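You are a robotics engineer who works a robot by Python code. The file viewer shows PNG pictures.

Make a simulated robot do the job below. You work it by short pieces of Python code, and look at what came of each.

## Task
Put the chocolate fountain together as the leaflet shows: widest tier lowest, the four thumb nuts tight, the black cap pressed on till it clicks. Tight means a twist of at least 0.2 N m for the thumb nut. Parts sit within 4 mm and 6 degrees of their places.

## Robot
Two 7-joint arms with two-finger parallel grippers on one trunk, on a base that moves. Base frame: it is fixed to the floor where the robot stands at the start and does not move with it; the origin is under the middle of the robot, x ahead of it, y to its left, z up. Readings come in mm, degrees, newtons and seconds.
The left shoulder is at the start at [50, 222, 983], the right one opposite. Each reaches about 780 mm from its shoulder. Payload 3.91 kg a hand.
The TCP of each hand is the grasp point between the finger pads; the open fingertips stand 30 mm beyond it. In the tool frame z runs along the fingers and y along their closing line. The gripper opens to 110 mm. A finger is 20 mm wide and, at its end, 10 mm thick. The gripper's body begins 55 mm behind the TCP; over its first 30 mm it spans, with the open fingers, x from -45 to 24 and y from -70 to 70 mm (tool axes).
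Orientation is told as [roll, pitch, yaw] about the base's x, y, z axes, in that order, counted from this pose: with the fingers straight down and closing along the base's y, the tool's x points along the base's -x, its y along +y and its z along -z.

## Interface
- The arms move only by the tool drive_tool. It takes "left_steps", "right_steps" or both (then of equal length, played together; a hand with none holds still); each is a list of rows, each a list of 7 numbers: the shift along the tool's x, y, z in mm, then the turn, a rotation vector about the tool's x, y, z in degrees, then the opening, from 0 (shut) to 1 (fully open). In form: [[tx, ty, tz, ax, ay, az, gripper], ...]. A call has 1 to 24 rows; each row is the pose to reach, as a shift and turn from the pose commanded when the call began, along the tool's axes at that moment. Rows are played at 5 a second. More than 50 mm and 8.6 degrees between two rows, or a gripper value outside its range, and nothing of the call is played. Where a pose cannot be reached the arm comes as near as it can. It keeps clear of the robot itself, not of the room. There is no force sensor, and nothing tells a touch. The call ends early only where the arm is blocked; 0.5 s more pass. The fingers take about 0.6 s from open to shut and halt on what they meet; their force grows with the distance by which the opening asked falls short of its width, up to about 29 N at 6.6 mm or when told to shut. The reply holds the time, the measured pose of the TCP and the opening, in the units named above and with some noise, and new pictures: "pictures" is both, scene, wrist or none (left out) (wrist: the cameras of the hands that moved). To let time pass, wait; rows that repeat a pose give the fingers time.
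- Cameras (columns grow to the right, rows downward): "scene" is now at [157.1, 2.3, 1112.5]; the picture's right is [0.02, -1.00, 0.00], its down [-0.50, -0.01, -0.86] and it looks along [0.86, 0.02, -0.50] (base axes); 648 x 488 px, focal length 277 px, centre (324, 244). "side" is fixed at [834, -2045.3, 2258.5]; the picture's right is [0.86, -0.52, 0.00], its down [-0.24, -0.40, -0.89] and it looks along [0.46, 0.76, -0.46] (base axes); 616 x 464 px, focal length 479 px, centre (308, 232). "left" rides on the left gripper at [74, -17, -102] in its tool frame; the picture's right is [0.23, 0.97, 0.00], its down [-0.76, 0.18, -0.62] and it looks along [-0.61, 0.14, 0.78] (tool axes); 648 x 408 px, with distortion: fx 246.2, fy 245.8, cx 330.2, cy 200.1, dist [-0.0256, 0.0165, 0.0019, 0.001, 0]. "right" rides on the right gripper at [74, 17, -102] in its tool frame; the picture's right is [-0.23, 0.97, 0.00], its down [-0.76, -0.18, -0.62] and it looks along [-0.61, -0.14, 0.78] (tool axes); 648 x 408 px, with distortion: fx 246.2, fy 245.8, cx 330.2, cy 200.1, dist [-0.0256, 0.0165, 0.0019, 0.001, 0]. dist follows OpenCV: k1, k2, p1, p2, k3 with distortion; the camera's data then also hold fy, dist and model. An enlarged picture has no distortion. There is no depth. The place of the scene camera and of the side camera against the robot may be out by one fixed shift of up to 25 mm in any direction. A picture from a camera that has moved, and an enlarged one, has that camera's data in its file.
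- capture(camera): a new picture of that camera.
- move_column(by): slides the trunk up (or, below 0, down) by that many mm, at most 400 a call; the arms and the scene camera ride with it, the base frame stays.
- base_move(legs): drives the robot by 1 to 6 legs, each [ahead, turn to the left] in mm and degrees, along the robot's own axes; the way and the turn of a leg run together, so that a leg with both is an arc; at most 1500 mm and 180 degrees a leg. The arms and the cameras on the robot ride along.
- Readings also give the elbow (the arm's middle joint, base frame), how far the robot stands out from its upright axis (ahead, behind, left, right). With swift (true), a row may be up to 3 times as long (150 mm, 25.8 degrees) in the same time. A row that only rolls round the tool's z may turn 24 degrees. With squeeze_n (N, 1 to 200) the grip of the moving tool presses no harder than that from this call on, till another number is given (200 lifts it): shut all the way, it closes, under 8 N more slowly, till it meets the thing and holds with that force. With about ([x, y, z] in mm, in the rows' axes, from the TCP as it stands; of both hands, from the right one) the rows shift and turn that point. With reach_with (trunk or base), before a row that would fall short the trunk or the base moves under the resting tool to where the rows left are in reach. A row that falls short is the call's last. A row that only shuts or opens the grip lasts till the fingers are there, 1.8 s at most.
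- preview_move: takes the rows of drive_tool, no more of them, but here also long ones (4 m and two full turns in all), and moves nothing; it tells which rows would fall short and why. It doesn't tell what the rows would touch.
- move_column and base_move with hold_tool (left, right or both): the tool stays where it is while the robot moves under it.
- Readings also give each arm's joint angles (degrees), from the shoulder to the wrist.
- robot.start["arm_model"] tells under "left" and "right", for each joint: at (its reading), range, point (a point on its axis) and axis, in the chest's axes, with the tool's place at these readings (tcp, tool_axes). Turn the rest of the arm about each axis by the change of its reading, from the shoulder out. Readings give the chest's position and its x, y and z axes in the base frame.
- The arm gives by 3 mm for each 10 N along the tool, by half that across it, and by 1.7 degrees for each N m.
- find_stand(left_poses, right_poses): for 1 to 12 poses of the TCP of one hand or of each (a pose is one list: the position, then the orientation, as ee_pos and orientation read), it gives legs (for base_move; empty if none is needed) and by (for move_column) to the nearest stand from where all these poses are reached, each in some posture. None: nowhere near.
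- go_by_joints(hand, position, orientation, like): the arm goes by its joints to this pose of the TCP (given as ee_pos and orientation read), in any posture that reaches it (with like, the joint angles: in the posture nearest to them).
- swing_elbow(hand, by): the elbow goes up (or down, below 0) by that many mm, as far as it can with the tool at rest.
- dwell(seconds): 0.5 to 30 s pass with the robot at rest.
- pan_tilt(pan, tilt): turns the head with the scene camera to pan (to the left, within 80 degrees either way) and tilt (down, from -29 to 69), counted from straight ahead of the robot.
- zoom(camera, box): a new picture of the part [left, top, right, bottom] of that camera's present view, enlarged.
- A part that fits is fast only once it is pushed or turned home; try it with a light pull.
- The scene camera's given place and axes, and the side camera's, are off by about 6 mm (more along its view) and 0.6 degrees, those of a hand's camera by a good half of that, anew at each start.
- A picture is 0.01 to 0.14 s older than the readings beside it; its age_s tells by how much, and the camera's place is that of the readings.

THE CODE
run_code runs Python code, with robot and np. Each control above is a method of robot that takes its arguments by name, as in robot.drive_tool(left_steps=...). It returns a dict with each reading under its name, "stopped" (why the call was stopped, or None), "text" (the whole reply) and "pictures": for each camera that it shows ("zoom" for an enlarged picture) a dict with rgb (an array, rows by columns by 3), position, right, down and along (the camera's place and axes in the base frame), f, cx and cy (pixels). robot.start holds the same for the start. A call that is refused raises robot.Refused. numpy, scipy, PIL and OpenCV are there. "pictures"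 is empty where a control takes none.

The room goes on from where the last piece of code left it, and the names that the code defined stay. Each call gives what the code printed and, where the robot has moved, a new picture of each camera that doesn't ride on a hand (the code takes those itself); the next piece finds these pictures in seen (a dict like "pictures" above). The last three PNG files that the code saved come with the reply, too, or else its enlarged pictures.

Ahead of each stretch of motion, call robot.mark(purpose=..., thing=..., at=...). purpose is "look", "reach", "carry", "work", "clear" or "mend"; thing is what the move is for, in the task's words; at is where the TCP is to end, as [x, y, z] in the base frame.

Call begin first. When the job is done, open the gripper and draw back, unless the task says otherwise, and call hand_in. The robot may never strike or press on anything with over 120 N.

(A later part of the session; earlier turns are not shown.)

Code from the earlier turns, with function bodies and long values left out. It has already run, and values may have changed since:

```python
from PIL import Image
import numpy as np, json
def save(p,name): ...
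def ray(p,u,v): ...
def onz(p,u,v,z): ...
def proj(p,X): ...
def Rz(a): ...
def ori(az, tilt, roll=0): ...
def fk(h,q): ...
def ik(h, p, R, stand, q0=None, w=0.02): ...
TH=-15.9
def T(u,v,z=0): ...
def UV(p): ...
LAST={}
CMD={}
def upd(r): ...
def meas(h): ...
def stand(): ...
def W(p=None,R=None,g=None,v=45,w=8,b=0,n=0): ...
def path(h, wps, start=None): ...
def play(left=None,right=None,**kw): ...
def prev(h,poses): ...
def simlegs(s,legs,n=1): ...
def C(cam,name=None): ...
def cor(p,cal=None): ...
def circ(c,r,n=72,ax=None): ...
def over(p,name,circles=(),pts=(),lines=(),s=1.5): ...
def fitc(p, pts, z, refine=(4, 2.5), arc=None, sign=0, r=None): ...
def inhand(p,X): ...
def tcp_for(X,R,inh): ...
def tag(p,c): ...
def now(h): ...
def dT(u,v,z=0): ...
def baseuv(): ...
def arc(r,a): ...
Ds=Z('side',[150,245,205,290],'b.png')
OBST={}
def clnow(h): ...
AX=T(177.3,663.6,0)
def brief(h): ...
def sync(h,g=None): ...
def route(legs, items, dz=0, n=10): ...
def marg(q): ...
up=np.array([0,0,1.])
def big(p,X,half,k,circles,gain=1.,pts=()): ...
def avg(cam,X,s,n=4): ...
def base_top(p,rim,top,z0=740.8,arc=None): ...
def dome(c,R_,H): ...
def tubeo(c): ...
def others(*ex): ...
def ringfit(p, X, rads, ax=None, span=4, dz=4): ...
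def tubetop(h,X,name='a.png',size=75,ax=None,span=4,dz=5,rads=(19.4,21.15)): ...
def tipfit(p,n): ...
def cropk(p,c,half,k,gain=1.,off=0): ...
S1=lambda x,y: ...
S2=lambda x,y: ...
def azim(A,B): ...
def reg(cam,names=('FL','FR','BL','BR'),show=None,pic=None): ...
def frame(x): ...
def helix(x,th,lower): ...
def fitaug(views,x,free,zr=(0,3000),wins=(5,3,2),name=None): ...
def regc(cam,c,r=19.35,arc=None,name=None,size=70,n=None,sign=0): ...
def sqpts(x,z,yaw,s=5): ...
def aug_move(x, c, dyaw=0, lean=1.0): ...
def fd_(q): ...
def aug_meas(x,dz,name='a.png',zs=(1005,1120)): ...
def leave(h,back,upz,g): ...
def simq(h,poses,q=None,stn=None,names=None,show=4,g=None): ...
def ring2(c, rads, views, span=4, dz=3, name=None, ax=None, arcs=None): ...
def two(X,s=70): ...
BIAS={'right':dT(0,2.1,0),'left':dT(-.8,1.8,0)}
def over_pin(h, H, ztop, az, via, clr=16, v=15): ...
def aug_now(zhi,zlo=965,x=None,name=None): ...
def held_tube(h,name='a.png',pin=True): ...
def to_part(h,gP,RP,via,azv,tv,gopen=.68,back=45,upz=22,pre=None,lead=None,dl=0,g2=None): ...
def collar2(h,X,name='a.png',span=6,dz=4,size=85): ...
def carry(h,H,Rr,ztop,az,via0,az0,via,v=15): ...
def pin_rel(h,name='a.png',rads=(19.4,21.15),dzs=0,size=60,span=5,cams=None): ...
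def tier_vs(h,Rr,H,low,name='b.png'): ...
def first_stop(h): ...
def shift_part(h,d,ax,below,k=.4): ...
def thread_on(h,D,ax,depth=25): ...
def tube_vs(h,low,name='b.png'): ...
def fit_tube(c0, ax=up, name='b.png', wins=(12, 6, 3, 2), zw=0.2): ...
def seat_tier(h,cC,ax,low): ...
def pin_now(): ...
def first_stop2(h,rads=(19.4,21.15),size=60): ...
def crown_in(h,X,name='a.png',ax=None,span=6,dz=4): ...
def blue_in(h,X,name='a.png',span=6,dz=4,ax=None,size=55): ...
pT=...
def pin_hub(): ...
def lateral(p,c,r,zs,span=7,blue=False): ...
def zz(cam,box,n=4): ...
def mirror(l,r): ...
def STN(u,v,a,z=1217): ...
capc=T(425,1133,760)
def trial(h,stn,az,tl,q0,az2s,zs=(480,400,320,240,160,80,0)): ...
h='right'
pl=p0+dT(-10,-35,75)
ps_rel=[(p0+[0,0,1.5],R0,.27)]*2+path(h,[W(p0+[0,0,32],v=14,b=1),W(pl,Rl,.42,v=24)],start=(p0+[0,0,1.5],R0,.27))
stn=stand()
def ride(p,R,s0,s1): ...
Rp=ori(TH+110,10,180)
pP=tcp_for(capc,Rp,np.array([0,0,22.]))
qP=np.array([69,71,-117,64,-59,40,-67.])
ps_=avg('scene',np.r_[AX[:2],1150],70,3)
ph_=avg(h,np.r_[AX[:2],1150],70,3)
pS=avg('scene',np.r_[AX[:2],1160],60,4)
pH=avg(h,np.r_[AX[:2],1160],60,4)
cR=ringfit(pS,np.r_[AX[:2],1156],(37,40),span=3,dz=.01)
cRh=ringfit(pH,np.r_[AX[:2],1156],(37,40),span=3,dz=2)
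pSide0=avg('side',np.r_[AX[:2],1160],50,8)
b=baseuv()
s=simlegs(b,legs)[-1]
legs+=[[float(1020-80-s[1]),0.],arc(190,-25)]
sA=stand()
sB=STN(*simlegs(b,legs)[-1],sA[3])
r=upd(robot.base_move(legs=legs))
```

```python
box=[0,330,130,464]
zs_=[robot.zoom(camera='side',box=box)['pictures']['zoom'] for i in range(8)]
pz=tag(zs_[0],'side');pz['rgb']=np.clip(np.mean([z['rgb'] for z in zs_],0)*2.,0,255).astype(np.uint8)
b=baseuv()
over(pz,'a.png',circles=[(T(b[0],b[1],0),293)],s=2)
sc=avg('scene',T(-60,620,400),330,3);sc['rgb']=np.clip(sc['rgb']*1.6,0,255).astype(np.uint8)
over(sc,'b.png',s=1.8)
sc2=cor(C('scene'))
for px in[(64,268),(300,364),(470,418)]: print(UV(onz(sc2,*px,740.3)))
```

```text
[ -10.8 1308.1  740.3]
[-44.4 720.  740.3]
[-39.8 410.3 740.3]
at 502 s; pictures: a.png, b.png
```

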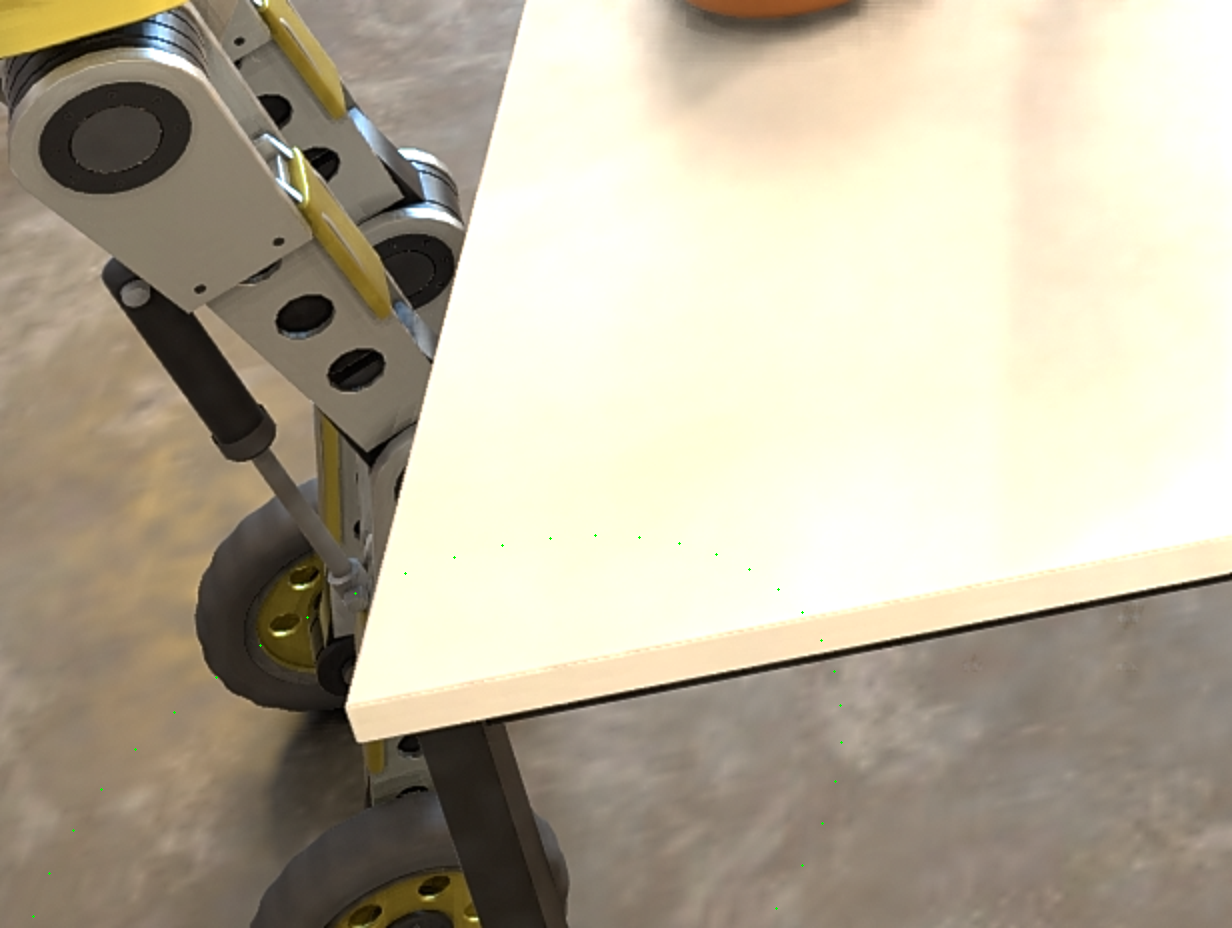

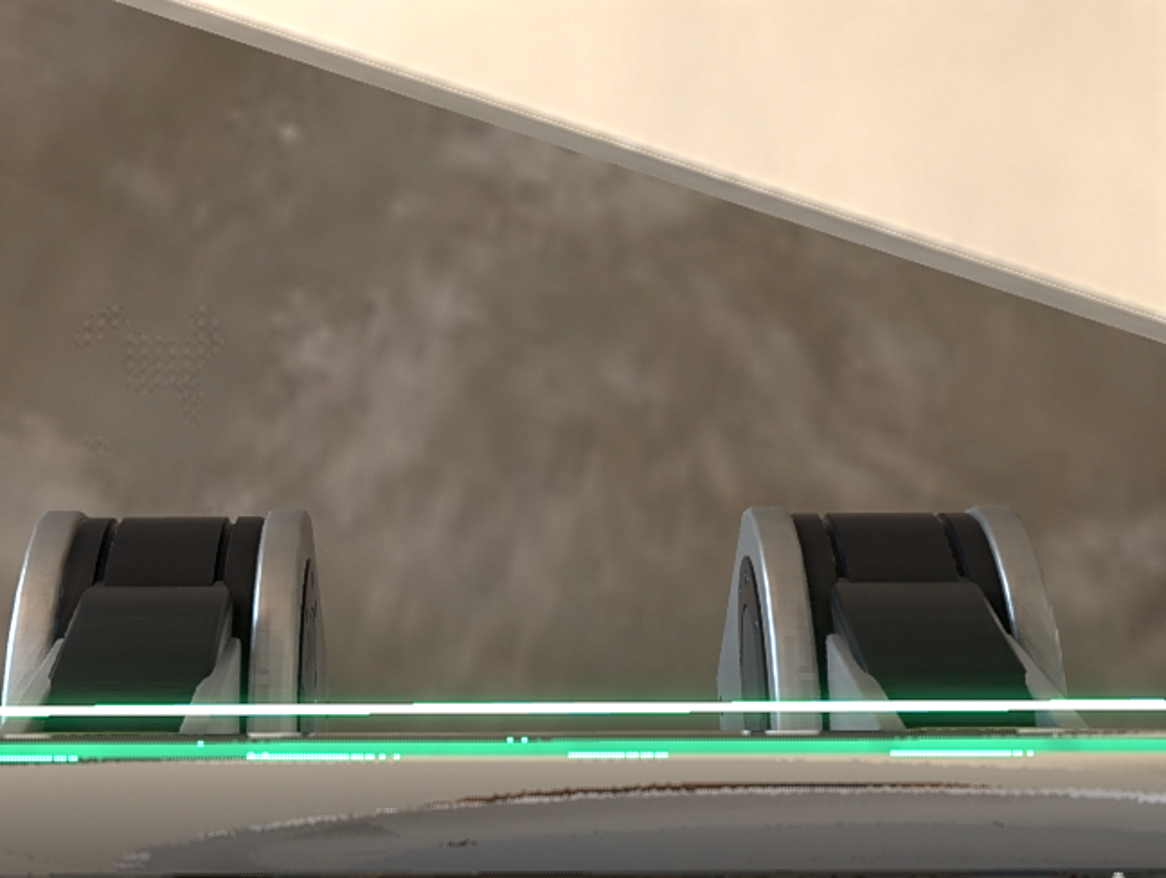

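```python
pc=cor(pz);s0=stand();o0=np.array([s0[0],s0[1],0]);Q=Rz(s0[2])
def aty(p,u,v,y):
    o,d=ray(p,u,v);oo,dd=Q.T@(o-o0),Q.T@d;return (oo+dd*(y-oo[1])/dd[1]).round()
def atz(p,u,v,z):
    o,d=ray(p,u,v);oo,dd=Q.T@(o-o0),Q.T@d;return (oo+dd*(z-oo[2])/dd[2]).round()
print('left knee centre',aty(pc,410/2,267/2,72),'front',aty(pc,466/2,250/2,72))
print('right hip',aty(pc,116/2,139/2,-168))
for y in(-200,-250,-290): print('right wheel hub',aty(pc,420/2,935/2,y))
for y in(170,200,250): print('left wheel hub',aty(pc,345/2,665/2,y),aty(pc,196/2,620/2,y))
pcs=cor(sc)
for px in[(50,512),(305,512),(750,507),(1015,507)]: print(atz(pcs,px[0]/1.8,px[1]/1.8,490))
for px in[(230,0),(1166,318)]: print(UV(onz(pcs,px[0]/1.8,px[1]/1.8,740.3)))
print(Q.T@(pcs['position']-o0))
```

```text
left knee centre [ 88.  72. 482.] front [127.  72. 479.]
right hip [ -37. -168.  841.]
right wheel hub [ -21. -200.  115.]
right wheel hub [ -17. -250.  168.]
right wheel hub [ -13. -290.  211.]
left wheel hub [-41. 170.  41.] [-125.  170.  144.]
left wheel hub [-44. 200.  13.] [-129.  200.  117.]
left wheel hub [-48. 250. -33.] [-135.  250.   73.]
[132. 163. 490.]
[131.  78. 490.]
[131. -71. 490.]
[ 131. -159.  490.]
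[ -8.8 744.4 740.3]
[-12.2 503.3 740.3]
[ 117.98690948   21.14688455 1306.79422789]
at 502 s; pictures: none, as the robot has not moved
```

```python
h='right';stn=stand();pl,Rl,_=CMD[h];ql=np.array(LAST['right_joint angles'])
for ub,vb,hd_ in((-268,1060,65),(-260,1040,75),(-252,1020,80),(-252,960,80),(-245,1000,85),(-300,1000,85)):
  for zc in(1217,1238):
    for az,tl in((115,10),):
        sB=STN(ub,vb,hd_,zc);pa,Ra=ride(pl,Rl,stn,sB)
        Rp=ori(TH+az,tl,180);pP=tcp_for(capc,Rp,np.array([0,0,22.]))
        ps=path(h,[W(T(330,1200,1130),ori(TH+az+5,tl+2,180),v=45,b=2),W(pP+[0,0,230],Rp,v=45,b=2),W(pP,v=35)],start=(pa,Ra,.42))
        print(ub,vb,hd_,zc,az,tl,end='');q=simq(h,ps,q=ql,stn=sB,show=0)
```

```text
-268 1060 65 1217 115 10  n 22 end [  62   69 -114   47  -45   48  -91] el [ 245.  993. 1152.] err 0 step 8.0 margin 16.0 min j6 48.0 clear (33, 'leaflet', 'fore', 21)
-268 1060 65 1238 115 10  n 22 end [  57   65 -112   41  -40   47  -95] el [ 241. 1005. 1155.] err 0 step 9.0 margin 19.0 min j6 47.0 clear (32, 'leaflet', 'fore', 21)
-260 1040 75 1217 115 10  n 23 end [  73   79 -138   55  -26   40  -98] el [ 263. 1018. 1181.] err 0 step 18.0 margin 5.0 min j6 40.0 clear (48, 'leaflet', 'fore', 22)
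-260 1040 75 1238 115 10  n 23 end [  64   74 -135   49  -17   40 -104] el [ 261. 1033. 1185.] err 0 step 18.0 margin 4.0 min j6 40.0 clear (48, 'leaflet', 'fore', 22)
-252 1020 80 1217 115 10  n 24 end [  76   83 -144   58  -22   37  -99] el [ 273. 1021. 1190.] err 0 step 29.0 margin 1.0 min j6 37.0 clear (54, 'leaflet', 'fore', 23)
-252 1020 80 1238 115 10  n 24 end [  65   78 -140   53  -11   37 -106] el [ 271. 1039. 1194.] err 0 step 25.0 margin 1.0 min j6 37.0 clear (54, 'leaflet', 'fore', 23)
-252 960 80 1217 115 10  n 23 end [  70   77 -133   53  -29   40  -90] el [ 271.  992. 1176.] err 0 step 15.0 margin 11.0 min j6 40.0 clear (50, 'leaflet', 'fore', 22)
-252 960 80 1238 115 10  n 23 end [  62   73 -130   47  -22   40  -95] el [ 266. 1005. 1178.] err 0 step 15.0 margin 10.0 min j6 40.0 clear (48, 'leaflet', 'fore', 22)
-245 1000 85 1217 115 10  n 24 end [ 151  128 -146   60 -108   72  -79] el [ 216.  941. 1058.] err 0 step 15.0 margin 1.0 min j6 66.0 clear (-21, 'leaflet', 'fore', 23)
-245 1000 85 1238 115 10  n 24 end [ 158  131 -146   55 -114   72  -83] el [ 208.  956. 1060.] err 0 step 18.0 margin 1.0 min j6 64.0 clear (-22, 'leaflet', 'fore', 23)
-300 1000 85 1217 115 10  n 25 end [ 169  125 -146   39 -116   74  -93] el [ 174.  995. 1056.] err 8.1 step 25.0 margin 1.0 min j6 71.0 clear (-31, 'leaflet', 'fore', 24)
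-300 1000 85 1238 115 10  n 25 end [  34   67 -132   17   18   58 -115] el [ 198. 1069. 1121.] err 0 step 36.0 margin 1.0 min j6 50.0 clear (5, 'leaflet', 'fore', 24)
at 502 s; pictures: none, as the robot has not moved
```

```python
b=baseuv();legs=[[-60.,0.],arc(-45,86.5-b[2])];s=simlegs(b,legs)[-1];legs+=[[float((1000-68-s[1])/np.sin(np.radians(86.5))),0.],arc(350,-11.5)]
print(simlegs(b,legs).round())
stn=stand();it=[]
for k in('left','right'):
    P=fk(k,LAST[k+'_joint angles'])[2]@Rz(stn[2]).T+[stn[0],stn[1],stn[3]];it.append((k,*meas(k),.45,P[3],P[5],None))
route(legs,it,n=16)
robot.mark(purpose='reach',thing='black cap',at=[float(x) for x in T(425,1133,783)])
r=upd(robot.base_move(legs=legs));print(LAST['time'],baseuv().round(1),LAST['chest position'])
for k in('left','right'):
    sync(k);print(k,UV(CMD[k][0]),UV(LAST[k+'_elbow']))
```

```text
[[-268.  574.   18.]
 [-300.  534.   86.]
 [-275.  932.   86.]
 [-264. 1001.   75.]]
    (66, 'crownon', 'f1', 'right', -229, 587, 18)
    (67, 'aug', 'f1', 'right', -222, 589, 18)
    (128, 'aug', 'elbow', 'right', -294, 553, 61)
508.8 [-270.   992.6   75.3] [662.3, 574.5, 1218.0]
left [-419.8 1402.3 1108.9] [-760.7 1169.3 1226.8]
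right [-193.3 1352.9 1250.3] [ 113.8 1191.9 1365.7]
at 509 s; pictures: scene, side
```

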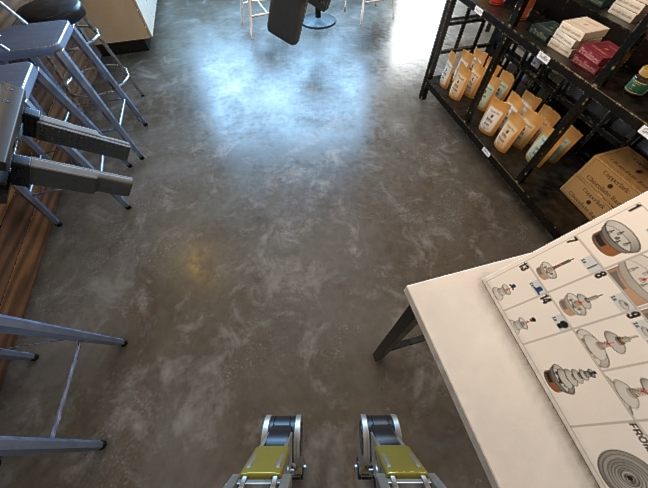

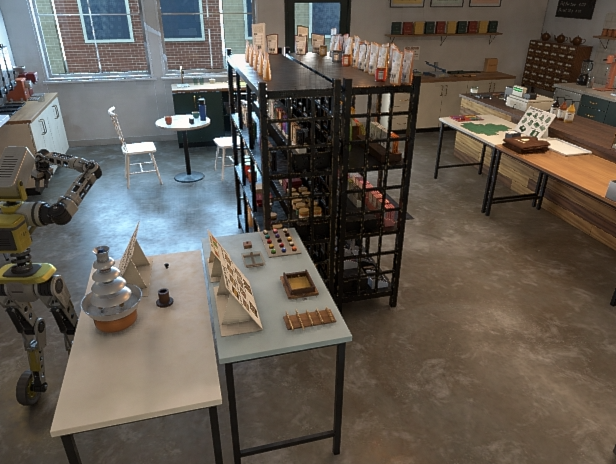

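```python
h='right';stn=stand();pa,Ra,_=CMD[h];ql=np.array(LAST['right_joint angles'])
L=OBST['leaflet'];top=L[L[:,2]>1000];U=np.array([UV(x) for x in top]);print(U[U[:,1].argmin()],U[U[:,1].argmax()])
sd=avg('side',T(330,1080,880),190,6)
over(fd_(sd),'a.png',pts=[top[U[:,1].argmin()],top[U[:,1].argmax()],T(425,1133,767),T(425,1133,740.3)],s=1.8)
for az,tl in((115,10),(100,10),(130,10),(115,0),(140,15),(160,12),(100,18)):
    Rp=ori(TH+az,tl,180);pP=tcp_for(capc,Rp,np.array([0,0,22.]))
    ps=path(h,[W(T(60,1400,1130),ori(TH+140,16,180),v=45,b=3),W(T(340,1250,1075),ori(TH+az+3,tl+2,180),v=45,b=2),W(pP+[0,0,190],Rp,v=45,b=2),W(pP,v=35)],start=(pa,Ra,.42))
    print(az,tl,end='');q=simq(h,ps,q=ql,stn=stn,show=0)
```

```text
[ 281.2  855.5 1003.8] [ 298.9 1273.6 1003.8]
115 10  n 23 end [  62   73 -121   45  -32   45  -93] el [ 250.  998. 1160.] err 0 step 11.0 margin 22.0 min j6 45.0 clear (26, 'leaflet', 'f2', 13)
100 10  n 23 end [  64   75 -123   50  -35   40  -76] el [ 252.  990. 1168.] err 0 step 12.0 margin 21.0 min j6 40.0 clear (25, 'leaflet', 'f2', 13)
130 10  n 23 end [  59   71 -117   40  -33   51 -109] el [ 247. 1006. 1150.] err 0 step 10.0 margin 25.0 min j6 51.0 clear (28, 'leaflet', 'f2', 13)
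115 0  n 23 end [  65   72 -120   49  -54   46  -75] el [ 250. 1007. 1163.] err 0 step 9.0 margin 21.0 min j6 46.0 clear (25, 'leaflet', 'f2', 13)
140 15  n 23 end [  51   65 -113   25  -23   62 -127] el [ 238. 1022. 1123.] err 0 step 14.0 margin 23.0 min j6 60.0 clear (24, 'leaflet', 'fore', 22)
160 12  n 23 end [  51   62 -109   22  -33   65 -142] el [ 234. 1035. 1116.] err 0 step 14.0 margin 20.0 min j6 63.0 clear (19, 'leaflet', 'fore', 22)
100 18  n 23 end [  63   76 -127   49  -14   39  -93] el [ 251.  984. 1166.] err 0 step 16.0 margin 15.0 min j6 39.0 clear (24, 'leaflet', 'f2', 13)
at 509 s; pictures: a.png
```

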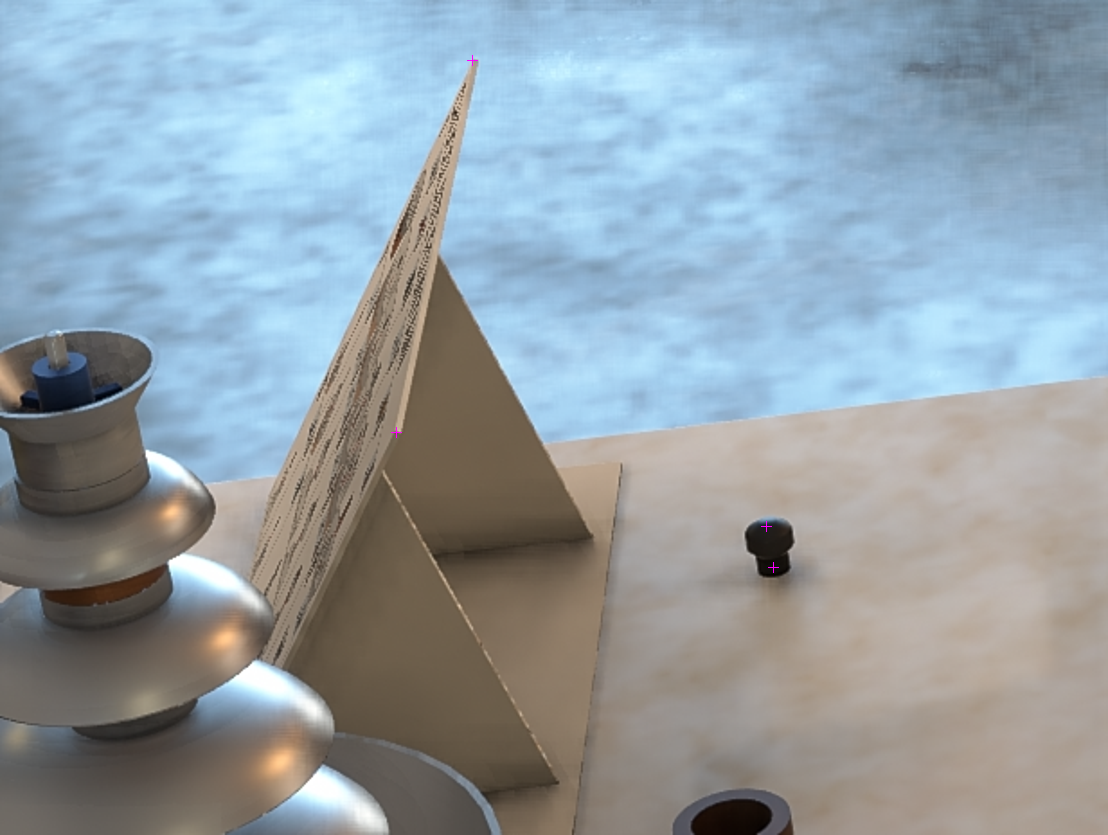

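```python
az,tl=105,10
Rp=ori(TH+az,tl,180);pP=tcp_for(capc,Rp,np.array([0,0,22.]))
ps=path(h,[W(T(80,1390,1150),ori(TH+135,16,180),v=45,b=3),W(T(375,1260,1090),ori(TH+az+5,tl+2,180),v=42,b=2.5),W(pP+dT(0,8,190),Rp,v=38,b=2),W(pP+[0,0,100],v=28)],start=(pa,Ra,.42))
q=simq(h,ps,q=ql,stn=stn,show=4)
simq(h,path(h,[W(pP,v=20)],start=ps[-1]),q=q,show=0)
prev(h,ps)
```

```text
0 [119  30 -86 104 -64  82  10] 0.0 [ 142. 1179. 1350.]
    4 [112  52 -92 104 -70  85  -8] 0.0 [ 218. 1109. 1294.]
    8 [109  69 -96  97 -76  88 -23] 0.0 [ 250. 1031. 1256.]
    12 [107  81 -98  83 -81  90 -37] 0.0 [ 254.  972. 1235.]
    16 [ 101   92 -103   75  -82   82  -49] 0.0 [ 248.  920. 1216.]
    20 [  94   94 -115   70  -74   65  -58] 0.0 [ 245.  906. 1209.]
  n 23 end [  89   90 -121   66  -65   55  -63] el [ 249.  925. 1207.] err 0 step 7.0 margin 25.0 min j6 55.0 clear (51, 'leaflet', 'f2', 14)
  n 5 end [  64   74 -123   49  -34   42  -82] el [ 251.  993. 1166.] err 0 step 7.0 margin 22.0 min j6 42.0 clear (38, 'leaflet', 'fore', 4)
every row is in reach
at 509 s; pictures: scene, side
```

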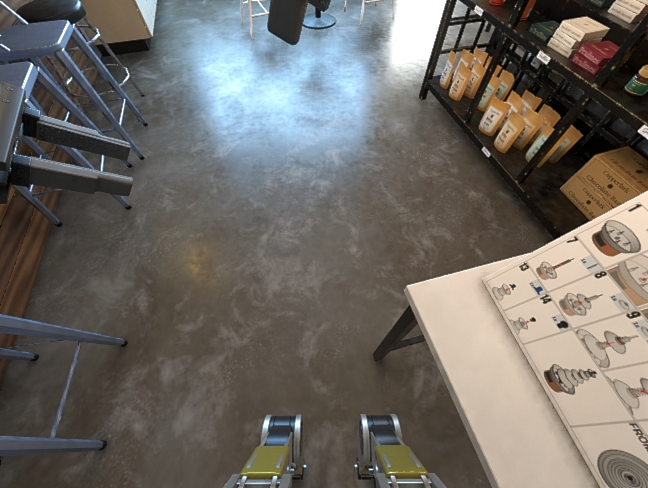

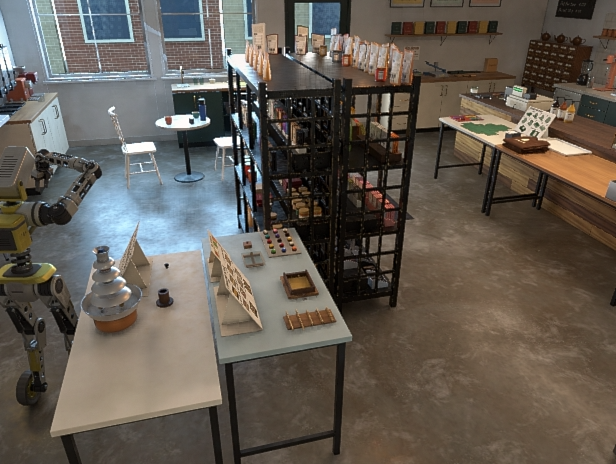

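```python
robot.mark(purpose='reach',thing='black cap',at=[float(x) for x in pP])
r=play(right=ps);brief(h);clnow(h);print('elbow',UV(LAST['right_elbow']),LAST['right_width'])
pH1=avg(h,capc,70,4);over(pH1,'a.png',pts=[T(425,1133,767),T(425,1133,740.3)],s=1.6)
sd=avg('side',T(330,1080,950),260,4);save(sd,'b.png')
```

```text
right q [79.0, 90.6, -111.2, 66.4, -65.3, 56.1, -63.2] dev [0.3 0.6 0.7] [0.6 1.  0.8] twist [0.06 0.4  0.24] [0.1 0.3 0.2] chest [662.7, 574.3, 1216.3] t 513.8
right clearance (68, 'leaflet', 'body')
elbow [ 248.4  924.5 1206.2] 46.3
at 514 s; pictures: scene, side, a.png, b.png
```

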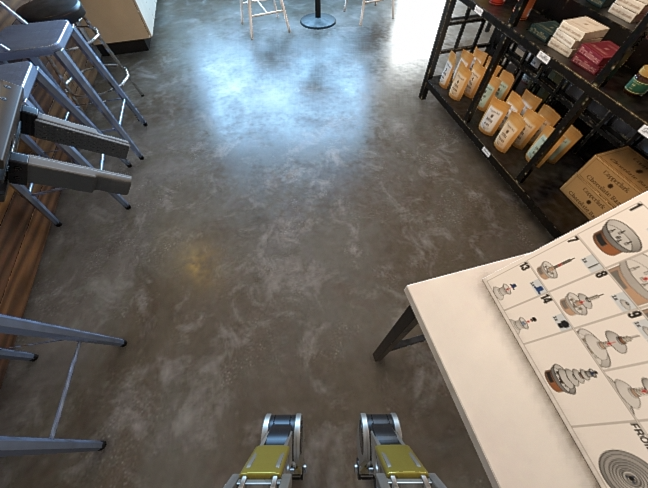

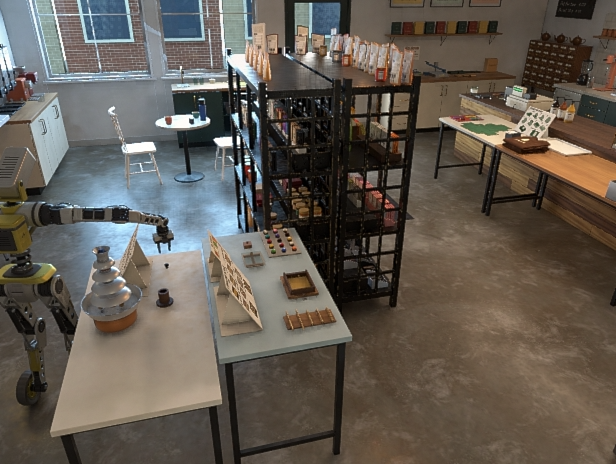

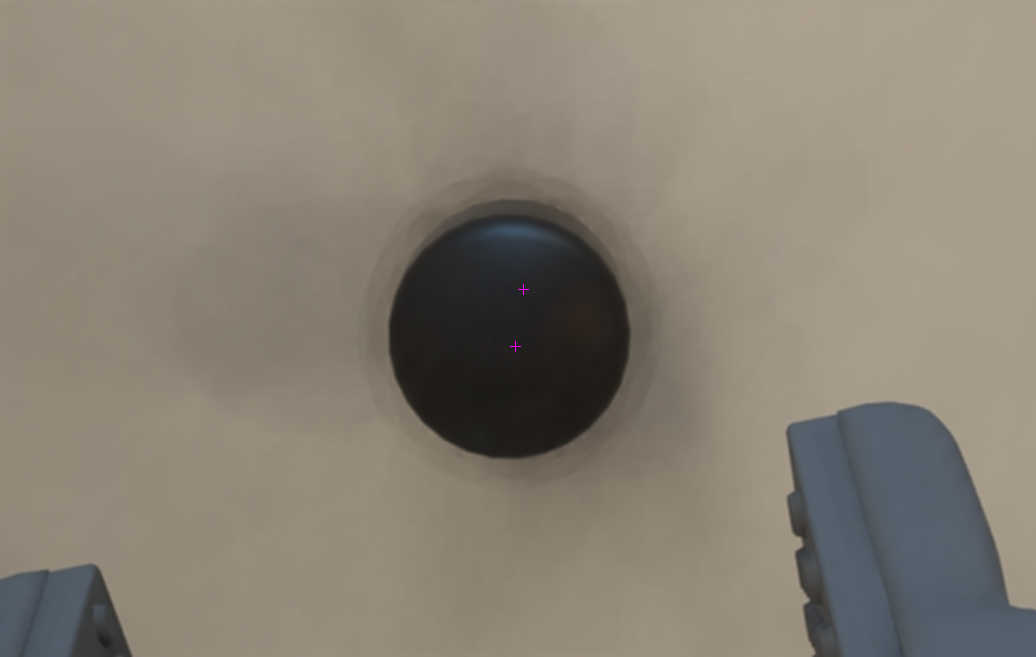

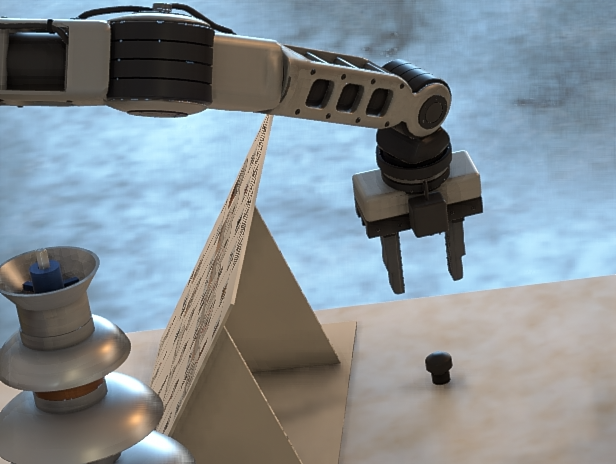

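```python
c=ringfit(pH1,T(425,1133,758),(12,),span=3,dz=.01)
cc,rc,e=fitc(pH1,proj(cor(pH1),circ(c,12,24)),758,refine=(8,4,2));print(UV(cc),rc,e)
sdc=fd_(avg('side',T(425,1133,754),45,16))
capT=cc+BIAS[h]
im=big(sdc,np.r_[capT[:2],754],40,12,[],gain=1.6)
im2=big(sdc,np.r_[capT[:2],754],40,12,[(np.r_[capT[:2],740.3],8),(np.r_[capT[:2],754],rc),(np.r_[capT[:2],762],rc)],gain=1.6,pts=[np.r_[capT[:2],768]])
Image.fromarray(np.hstack([im,im2])).save('a.png')
Dz=fd_(dict(Ds)) if not Ds.get('cor') else Ds
Image.fromarray(big(Dz,np.r_[capT[:2],754],60,8,[],gain=2.)).save('b.png')
```

```text
[ 424.1 1131.4  758. ] 13.20935854335856 0.03797907990921523
at 514 s; pictures: a.png, b.png
```

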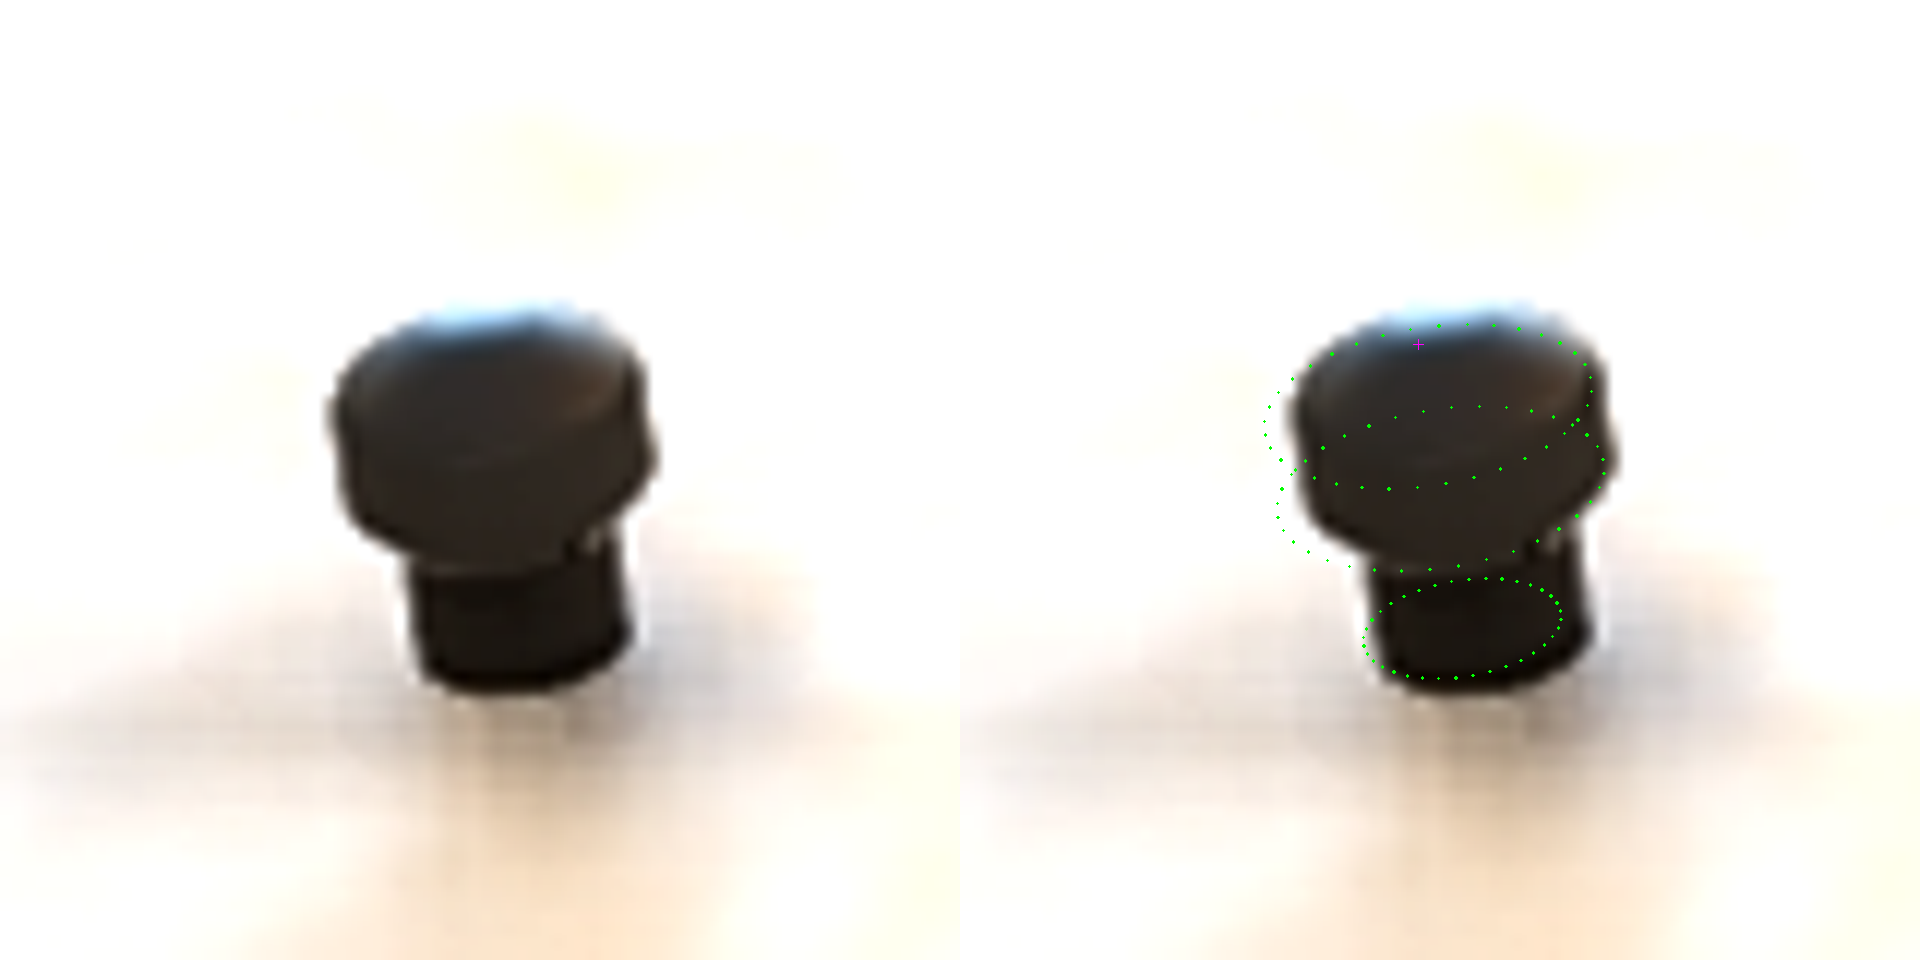

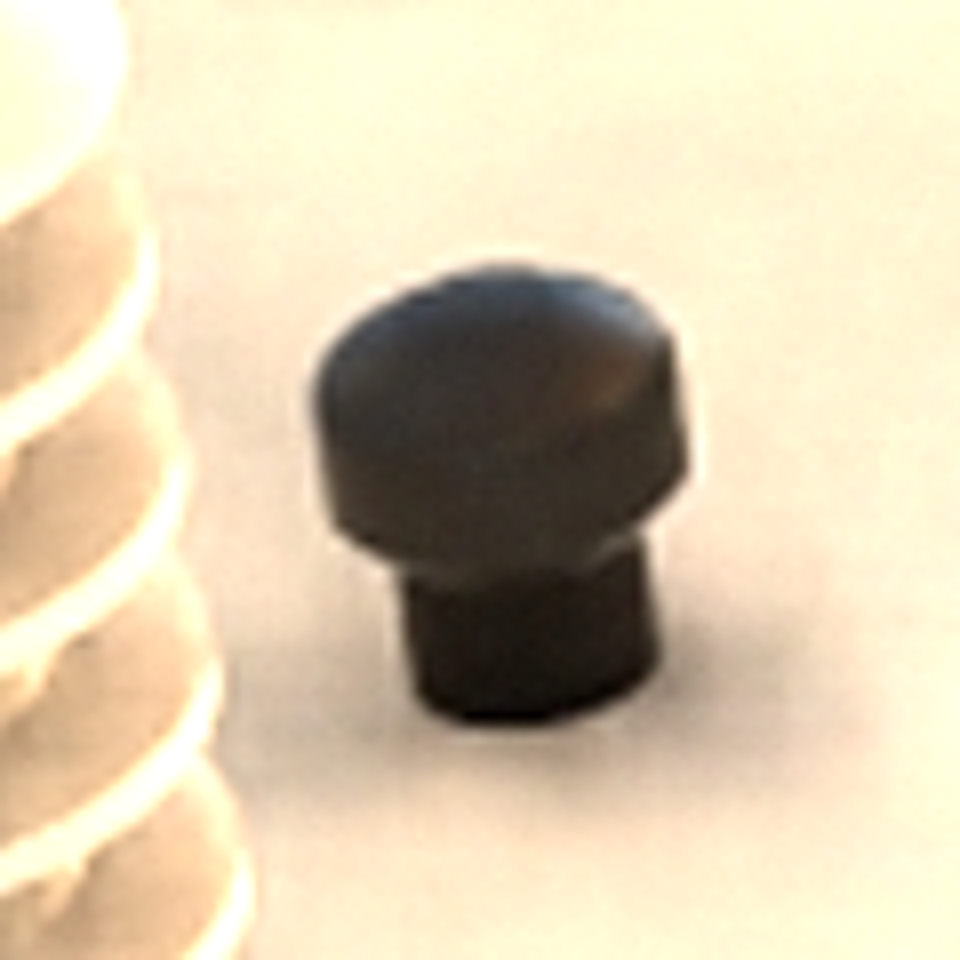

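```python
capc=np.r_[cc[:2],759.3];a_,R_=now(h);dev=(a_+meas(h)[0])/2-CMD[h][0]
pP=tcp_for(capc,Rp,np.array([0,0,23.]))-dev*[1,1,0]
ps=path(h,[W(pP+[0,0,28],Rp,.38,v=22,b=1),W(pP+[0,0,3],v=11)])
simq(h,ps,show=0)
robot.mark(purpose='reach',thing='black cap',at=[float(x) for x in pP])
r=play(right=ps);brief(h);clnow(h);print('elbow',UV(LAST['right_elbow']),LAST['right_width'])
pH2=avg(h,capc,45,4)
def cap_in(p,X,name='a.png',ax=None,gain=2.):
    c=ringfit(p,X,(13.0,),ax,span=3,dz=.01);Image.fromarray(big(p,c,200,2,[(c,13,ax),(c-(up if ax is None else ax)*19,9,ax)],gain=gain)).save(name);print('  cap',UV(c),'in hand',inhand(p,c).round(2));return c
c=cap_in(pH2,capc)
sd=avg('side',T(380,1100,880),190,4);save(sd,'b.png')
```

```text
n 6 end [  60   77 -115   51  -40   43  -79] el [ 252.  982. 1166.] err 0 step 6.0 margin 31.0 min j6 43.0 clear (39, 'leaflet', 'fore', 5)
  right q [60.2, 76.4, -115.1, 50.9, -40.6, 42.9, -78.5] dev [ 0.1  4.  -0.4] [ 0.7  3.9 -0.8] twist [-0.05  0.22  0.27] [0.  0.  0.3] chest [662.8, 574.4, 1216.3] t 515.7
right clearance (38, 'leaflet', 'fore')
elbow [ 252.7  982.9 1164. ] 42.2
  cap [ 423.3 1131.3  759.4] in hand [-3.41 -0.26 24.94]
at 516 s; pictures: scene, side, a.png, b.png
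```

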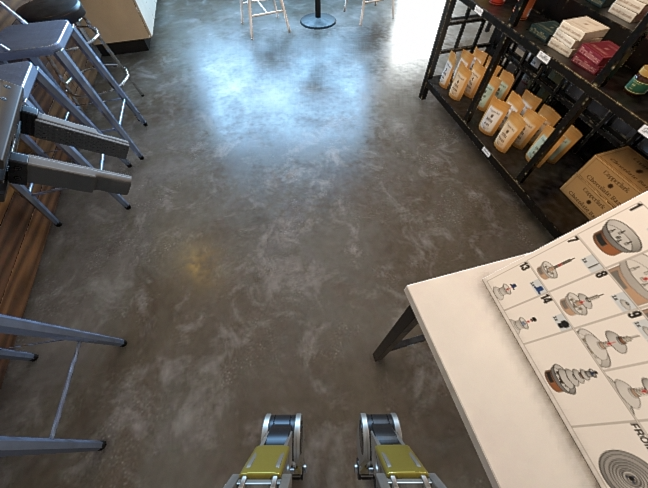

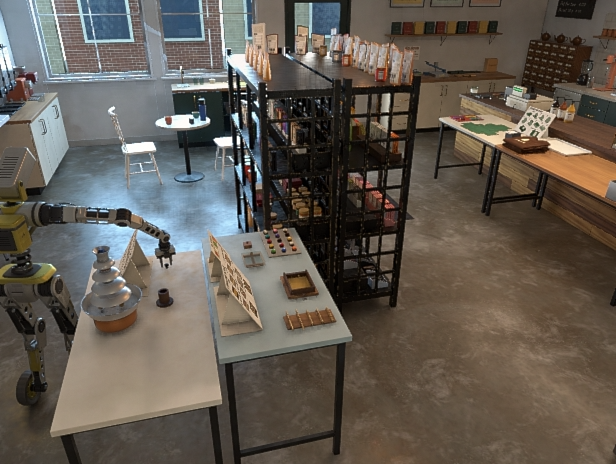

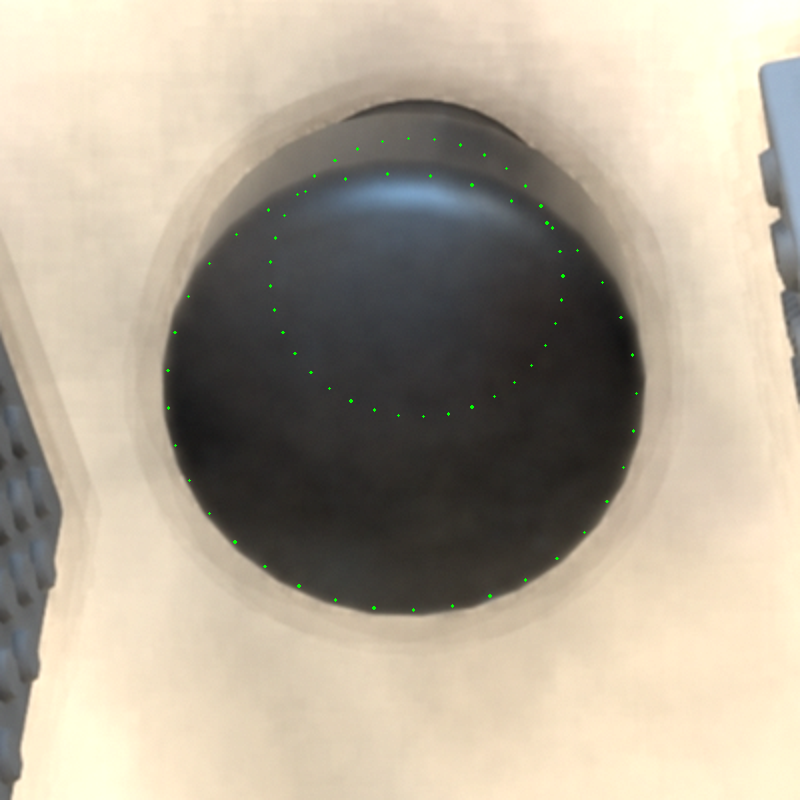

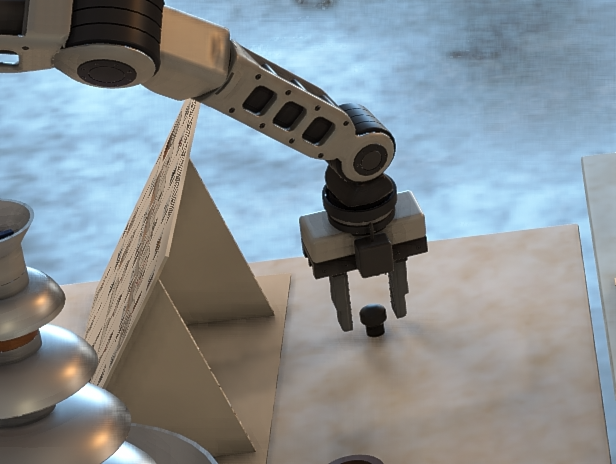

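```python
c0=ringfit(pH2,np.r_[c[:2],763],(13.,),span=3,dz=.01)
ct,rt,e=fitc(pH2,proj(cor(pH2),circ(c0,13,24)),763,refine=(5,3,2));print(UV(ct),rt,e,inhand(pH2,ct).round(2))
c1_,r1_,e=fitc(pH1,proj(cor(pH1),circ(cc,13.2,24)),763,refine=(4,2));print(UV(c1_),r1_,e)
Image.fromarray(big(pH2,ct,160,3,[(ct,rt),(ct-[0,0,8],rt),(np.r_[ct[:2],740.3],9.2)],gain=2.)).save('a.png')
print(inhand(pH2,ct-[0,0,4]).round(2))
```

```text
[ 423.4 1133.1  763. ] 13.090734792256372 0.07216760979698122 [-1.16  0.36 21.64]
[ 424.2 1132.6  763. ] 12.93687807688126 0.03866349721486806
[-1.85  0.37 25.58]
at 516 s; pictures: a.png
```

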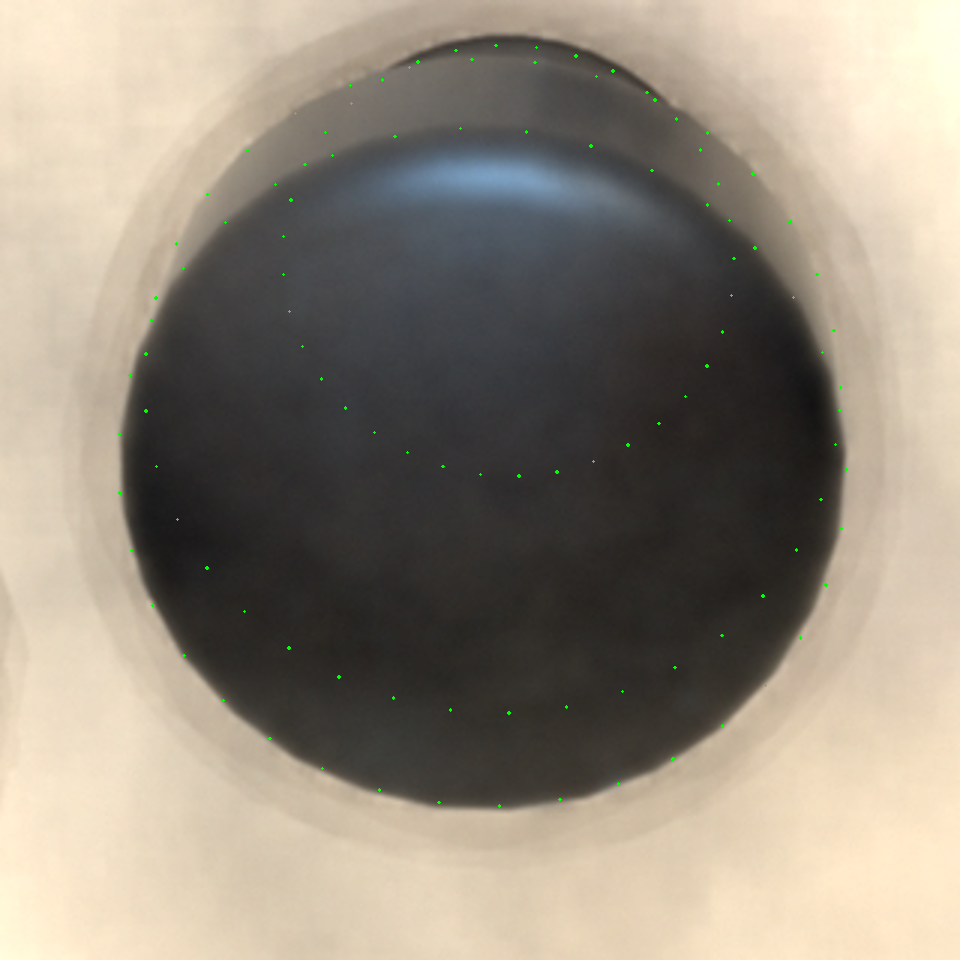

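```python
CAPREF=dict(pH2=pH2,ct=ct,R=pH2['tcp'][1])
p0,R0,_=CMD[h];p1=p0+R0@np.array([-1.3,0.4,2.8])
robot.mark(purpose='reach',thing='black cap',at=[float(x) for x in p1])
r=play(right=[((p0+p1)/2,R0,.34),(p1,R0,.30),(p1,R0,.27),(p1,R0,.22),(p1,R0,0.)],squeeze_n=200)
brief(h);print(LAST['right_width'])
pH3=avg(h,ct,45,4)
c0=ringfit(pH3,ct,(13.,),span=3,dz=.01)
ct3,rt3,e=fitc(pH3,proj(cor(pH3),circ(c0,13,24)),763,refine=(4,2));print(UV(ct3),rt3,e,inhand(pH3,ct3).round(2))
Image.fromarray(big(pH3,ct3,190,2.6,[(ct3,rt3),(ct3-[0,0,8],rt3),(np.r_[ct3[:2],740.3],9.2)],gain=2.)).save('a.png')
sdc=fd_(avg('side',T(425,1133,760),45,10));Image.fromarray(big(sdc,T(425,1133,760),70,7,[],gain=1.3)).save('b.png')
```

```text
right q [59.4, 76.0, -114.9, 50.2, -39.7, 42.8, -78.9] dev [-1.   1.8 -1.3] [ 1.6  1.8 -0.6] twist [-0.12  0.24 -0.09] [ 0.   0.1 -0.1] chest [662.8, 574.3, 1216.3] t 517.2
24.6
[ 422.4 1132.   763. ] 12.970430871746023 0.046261162382149834 [ 1.62 -0.3  18.24]
at 517 s; pictures: scene, side, a.png, b.png
```

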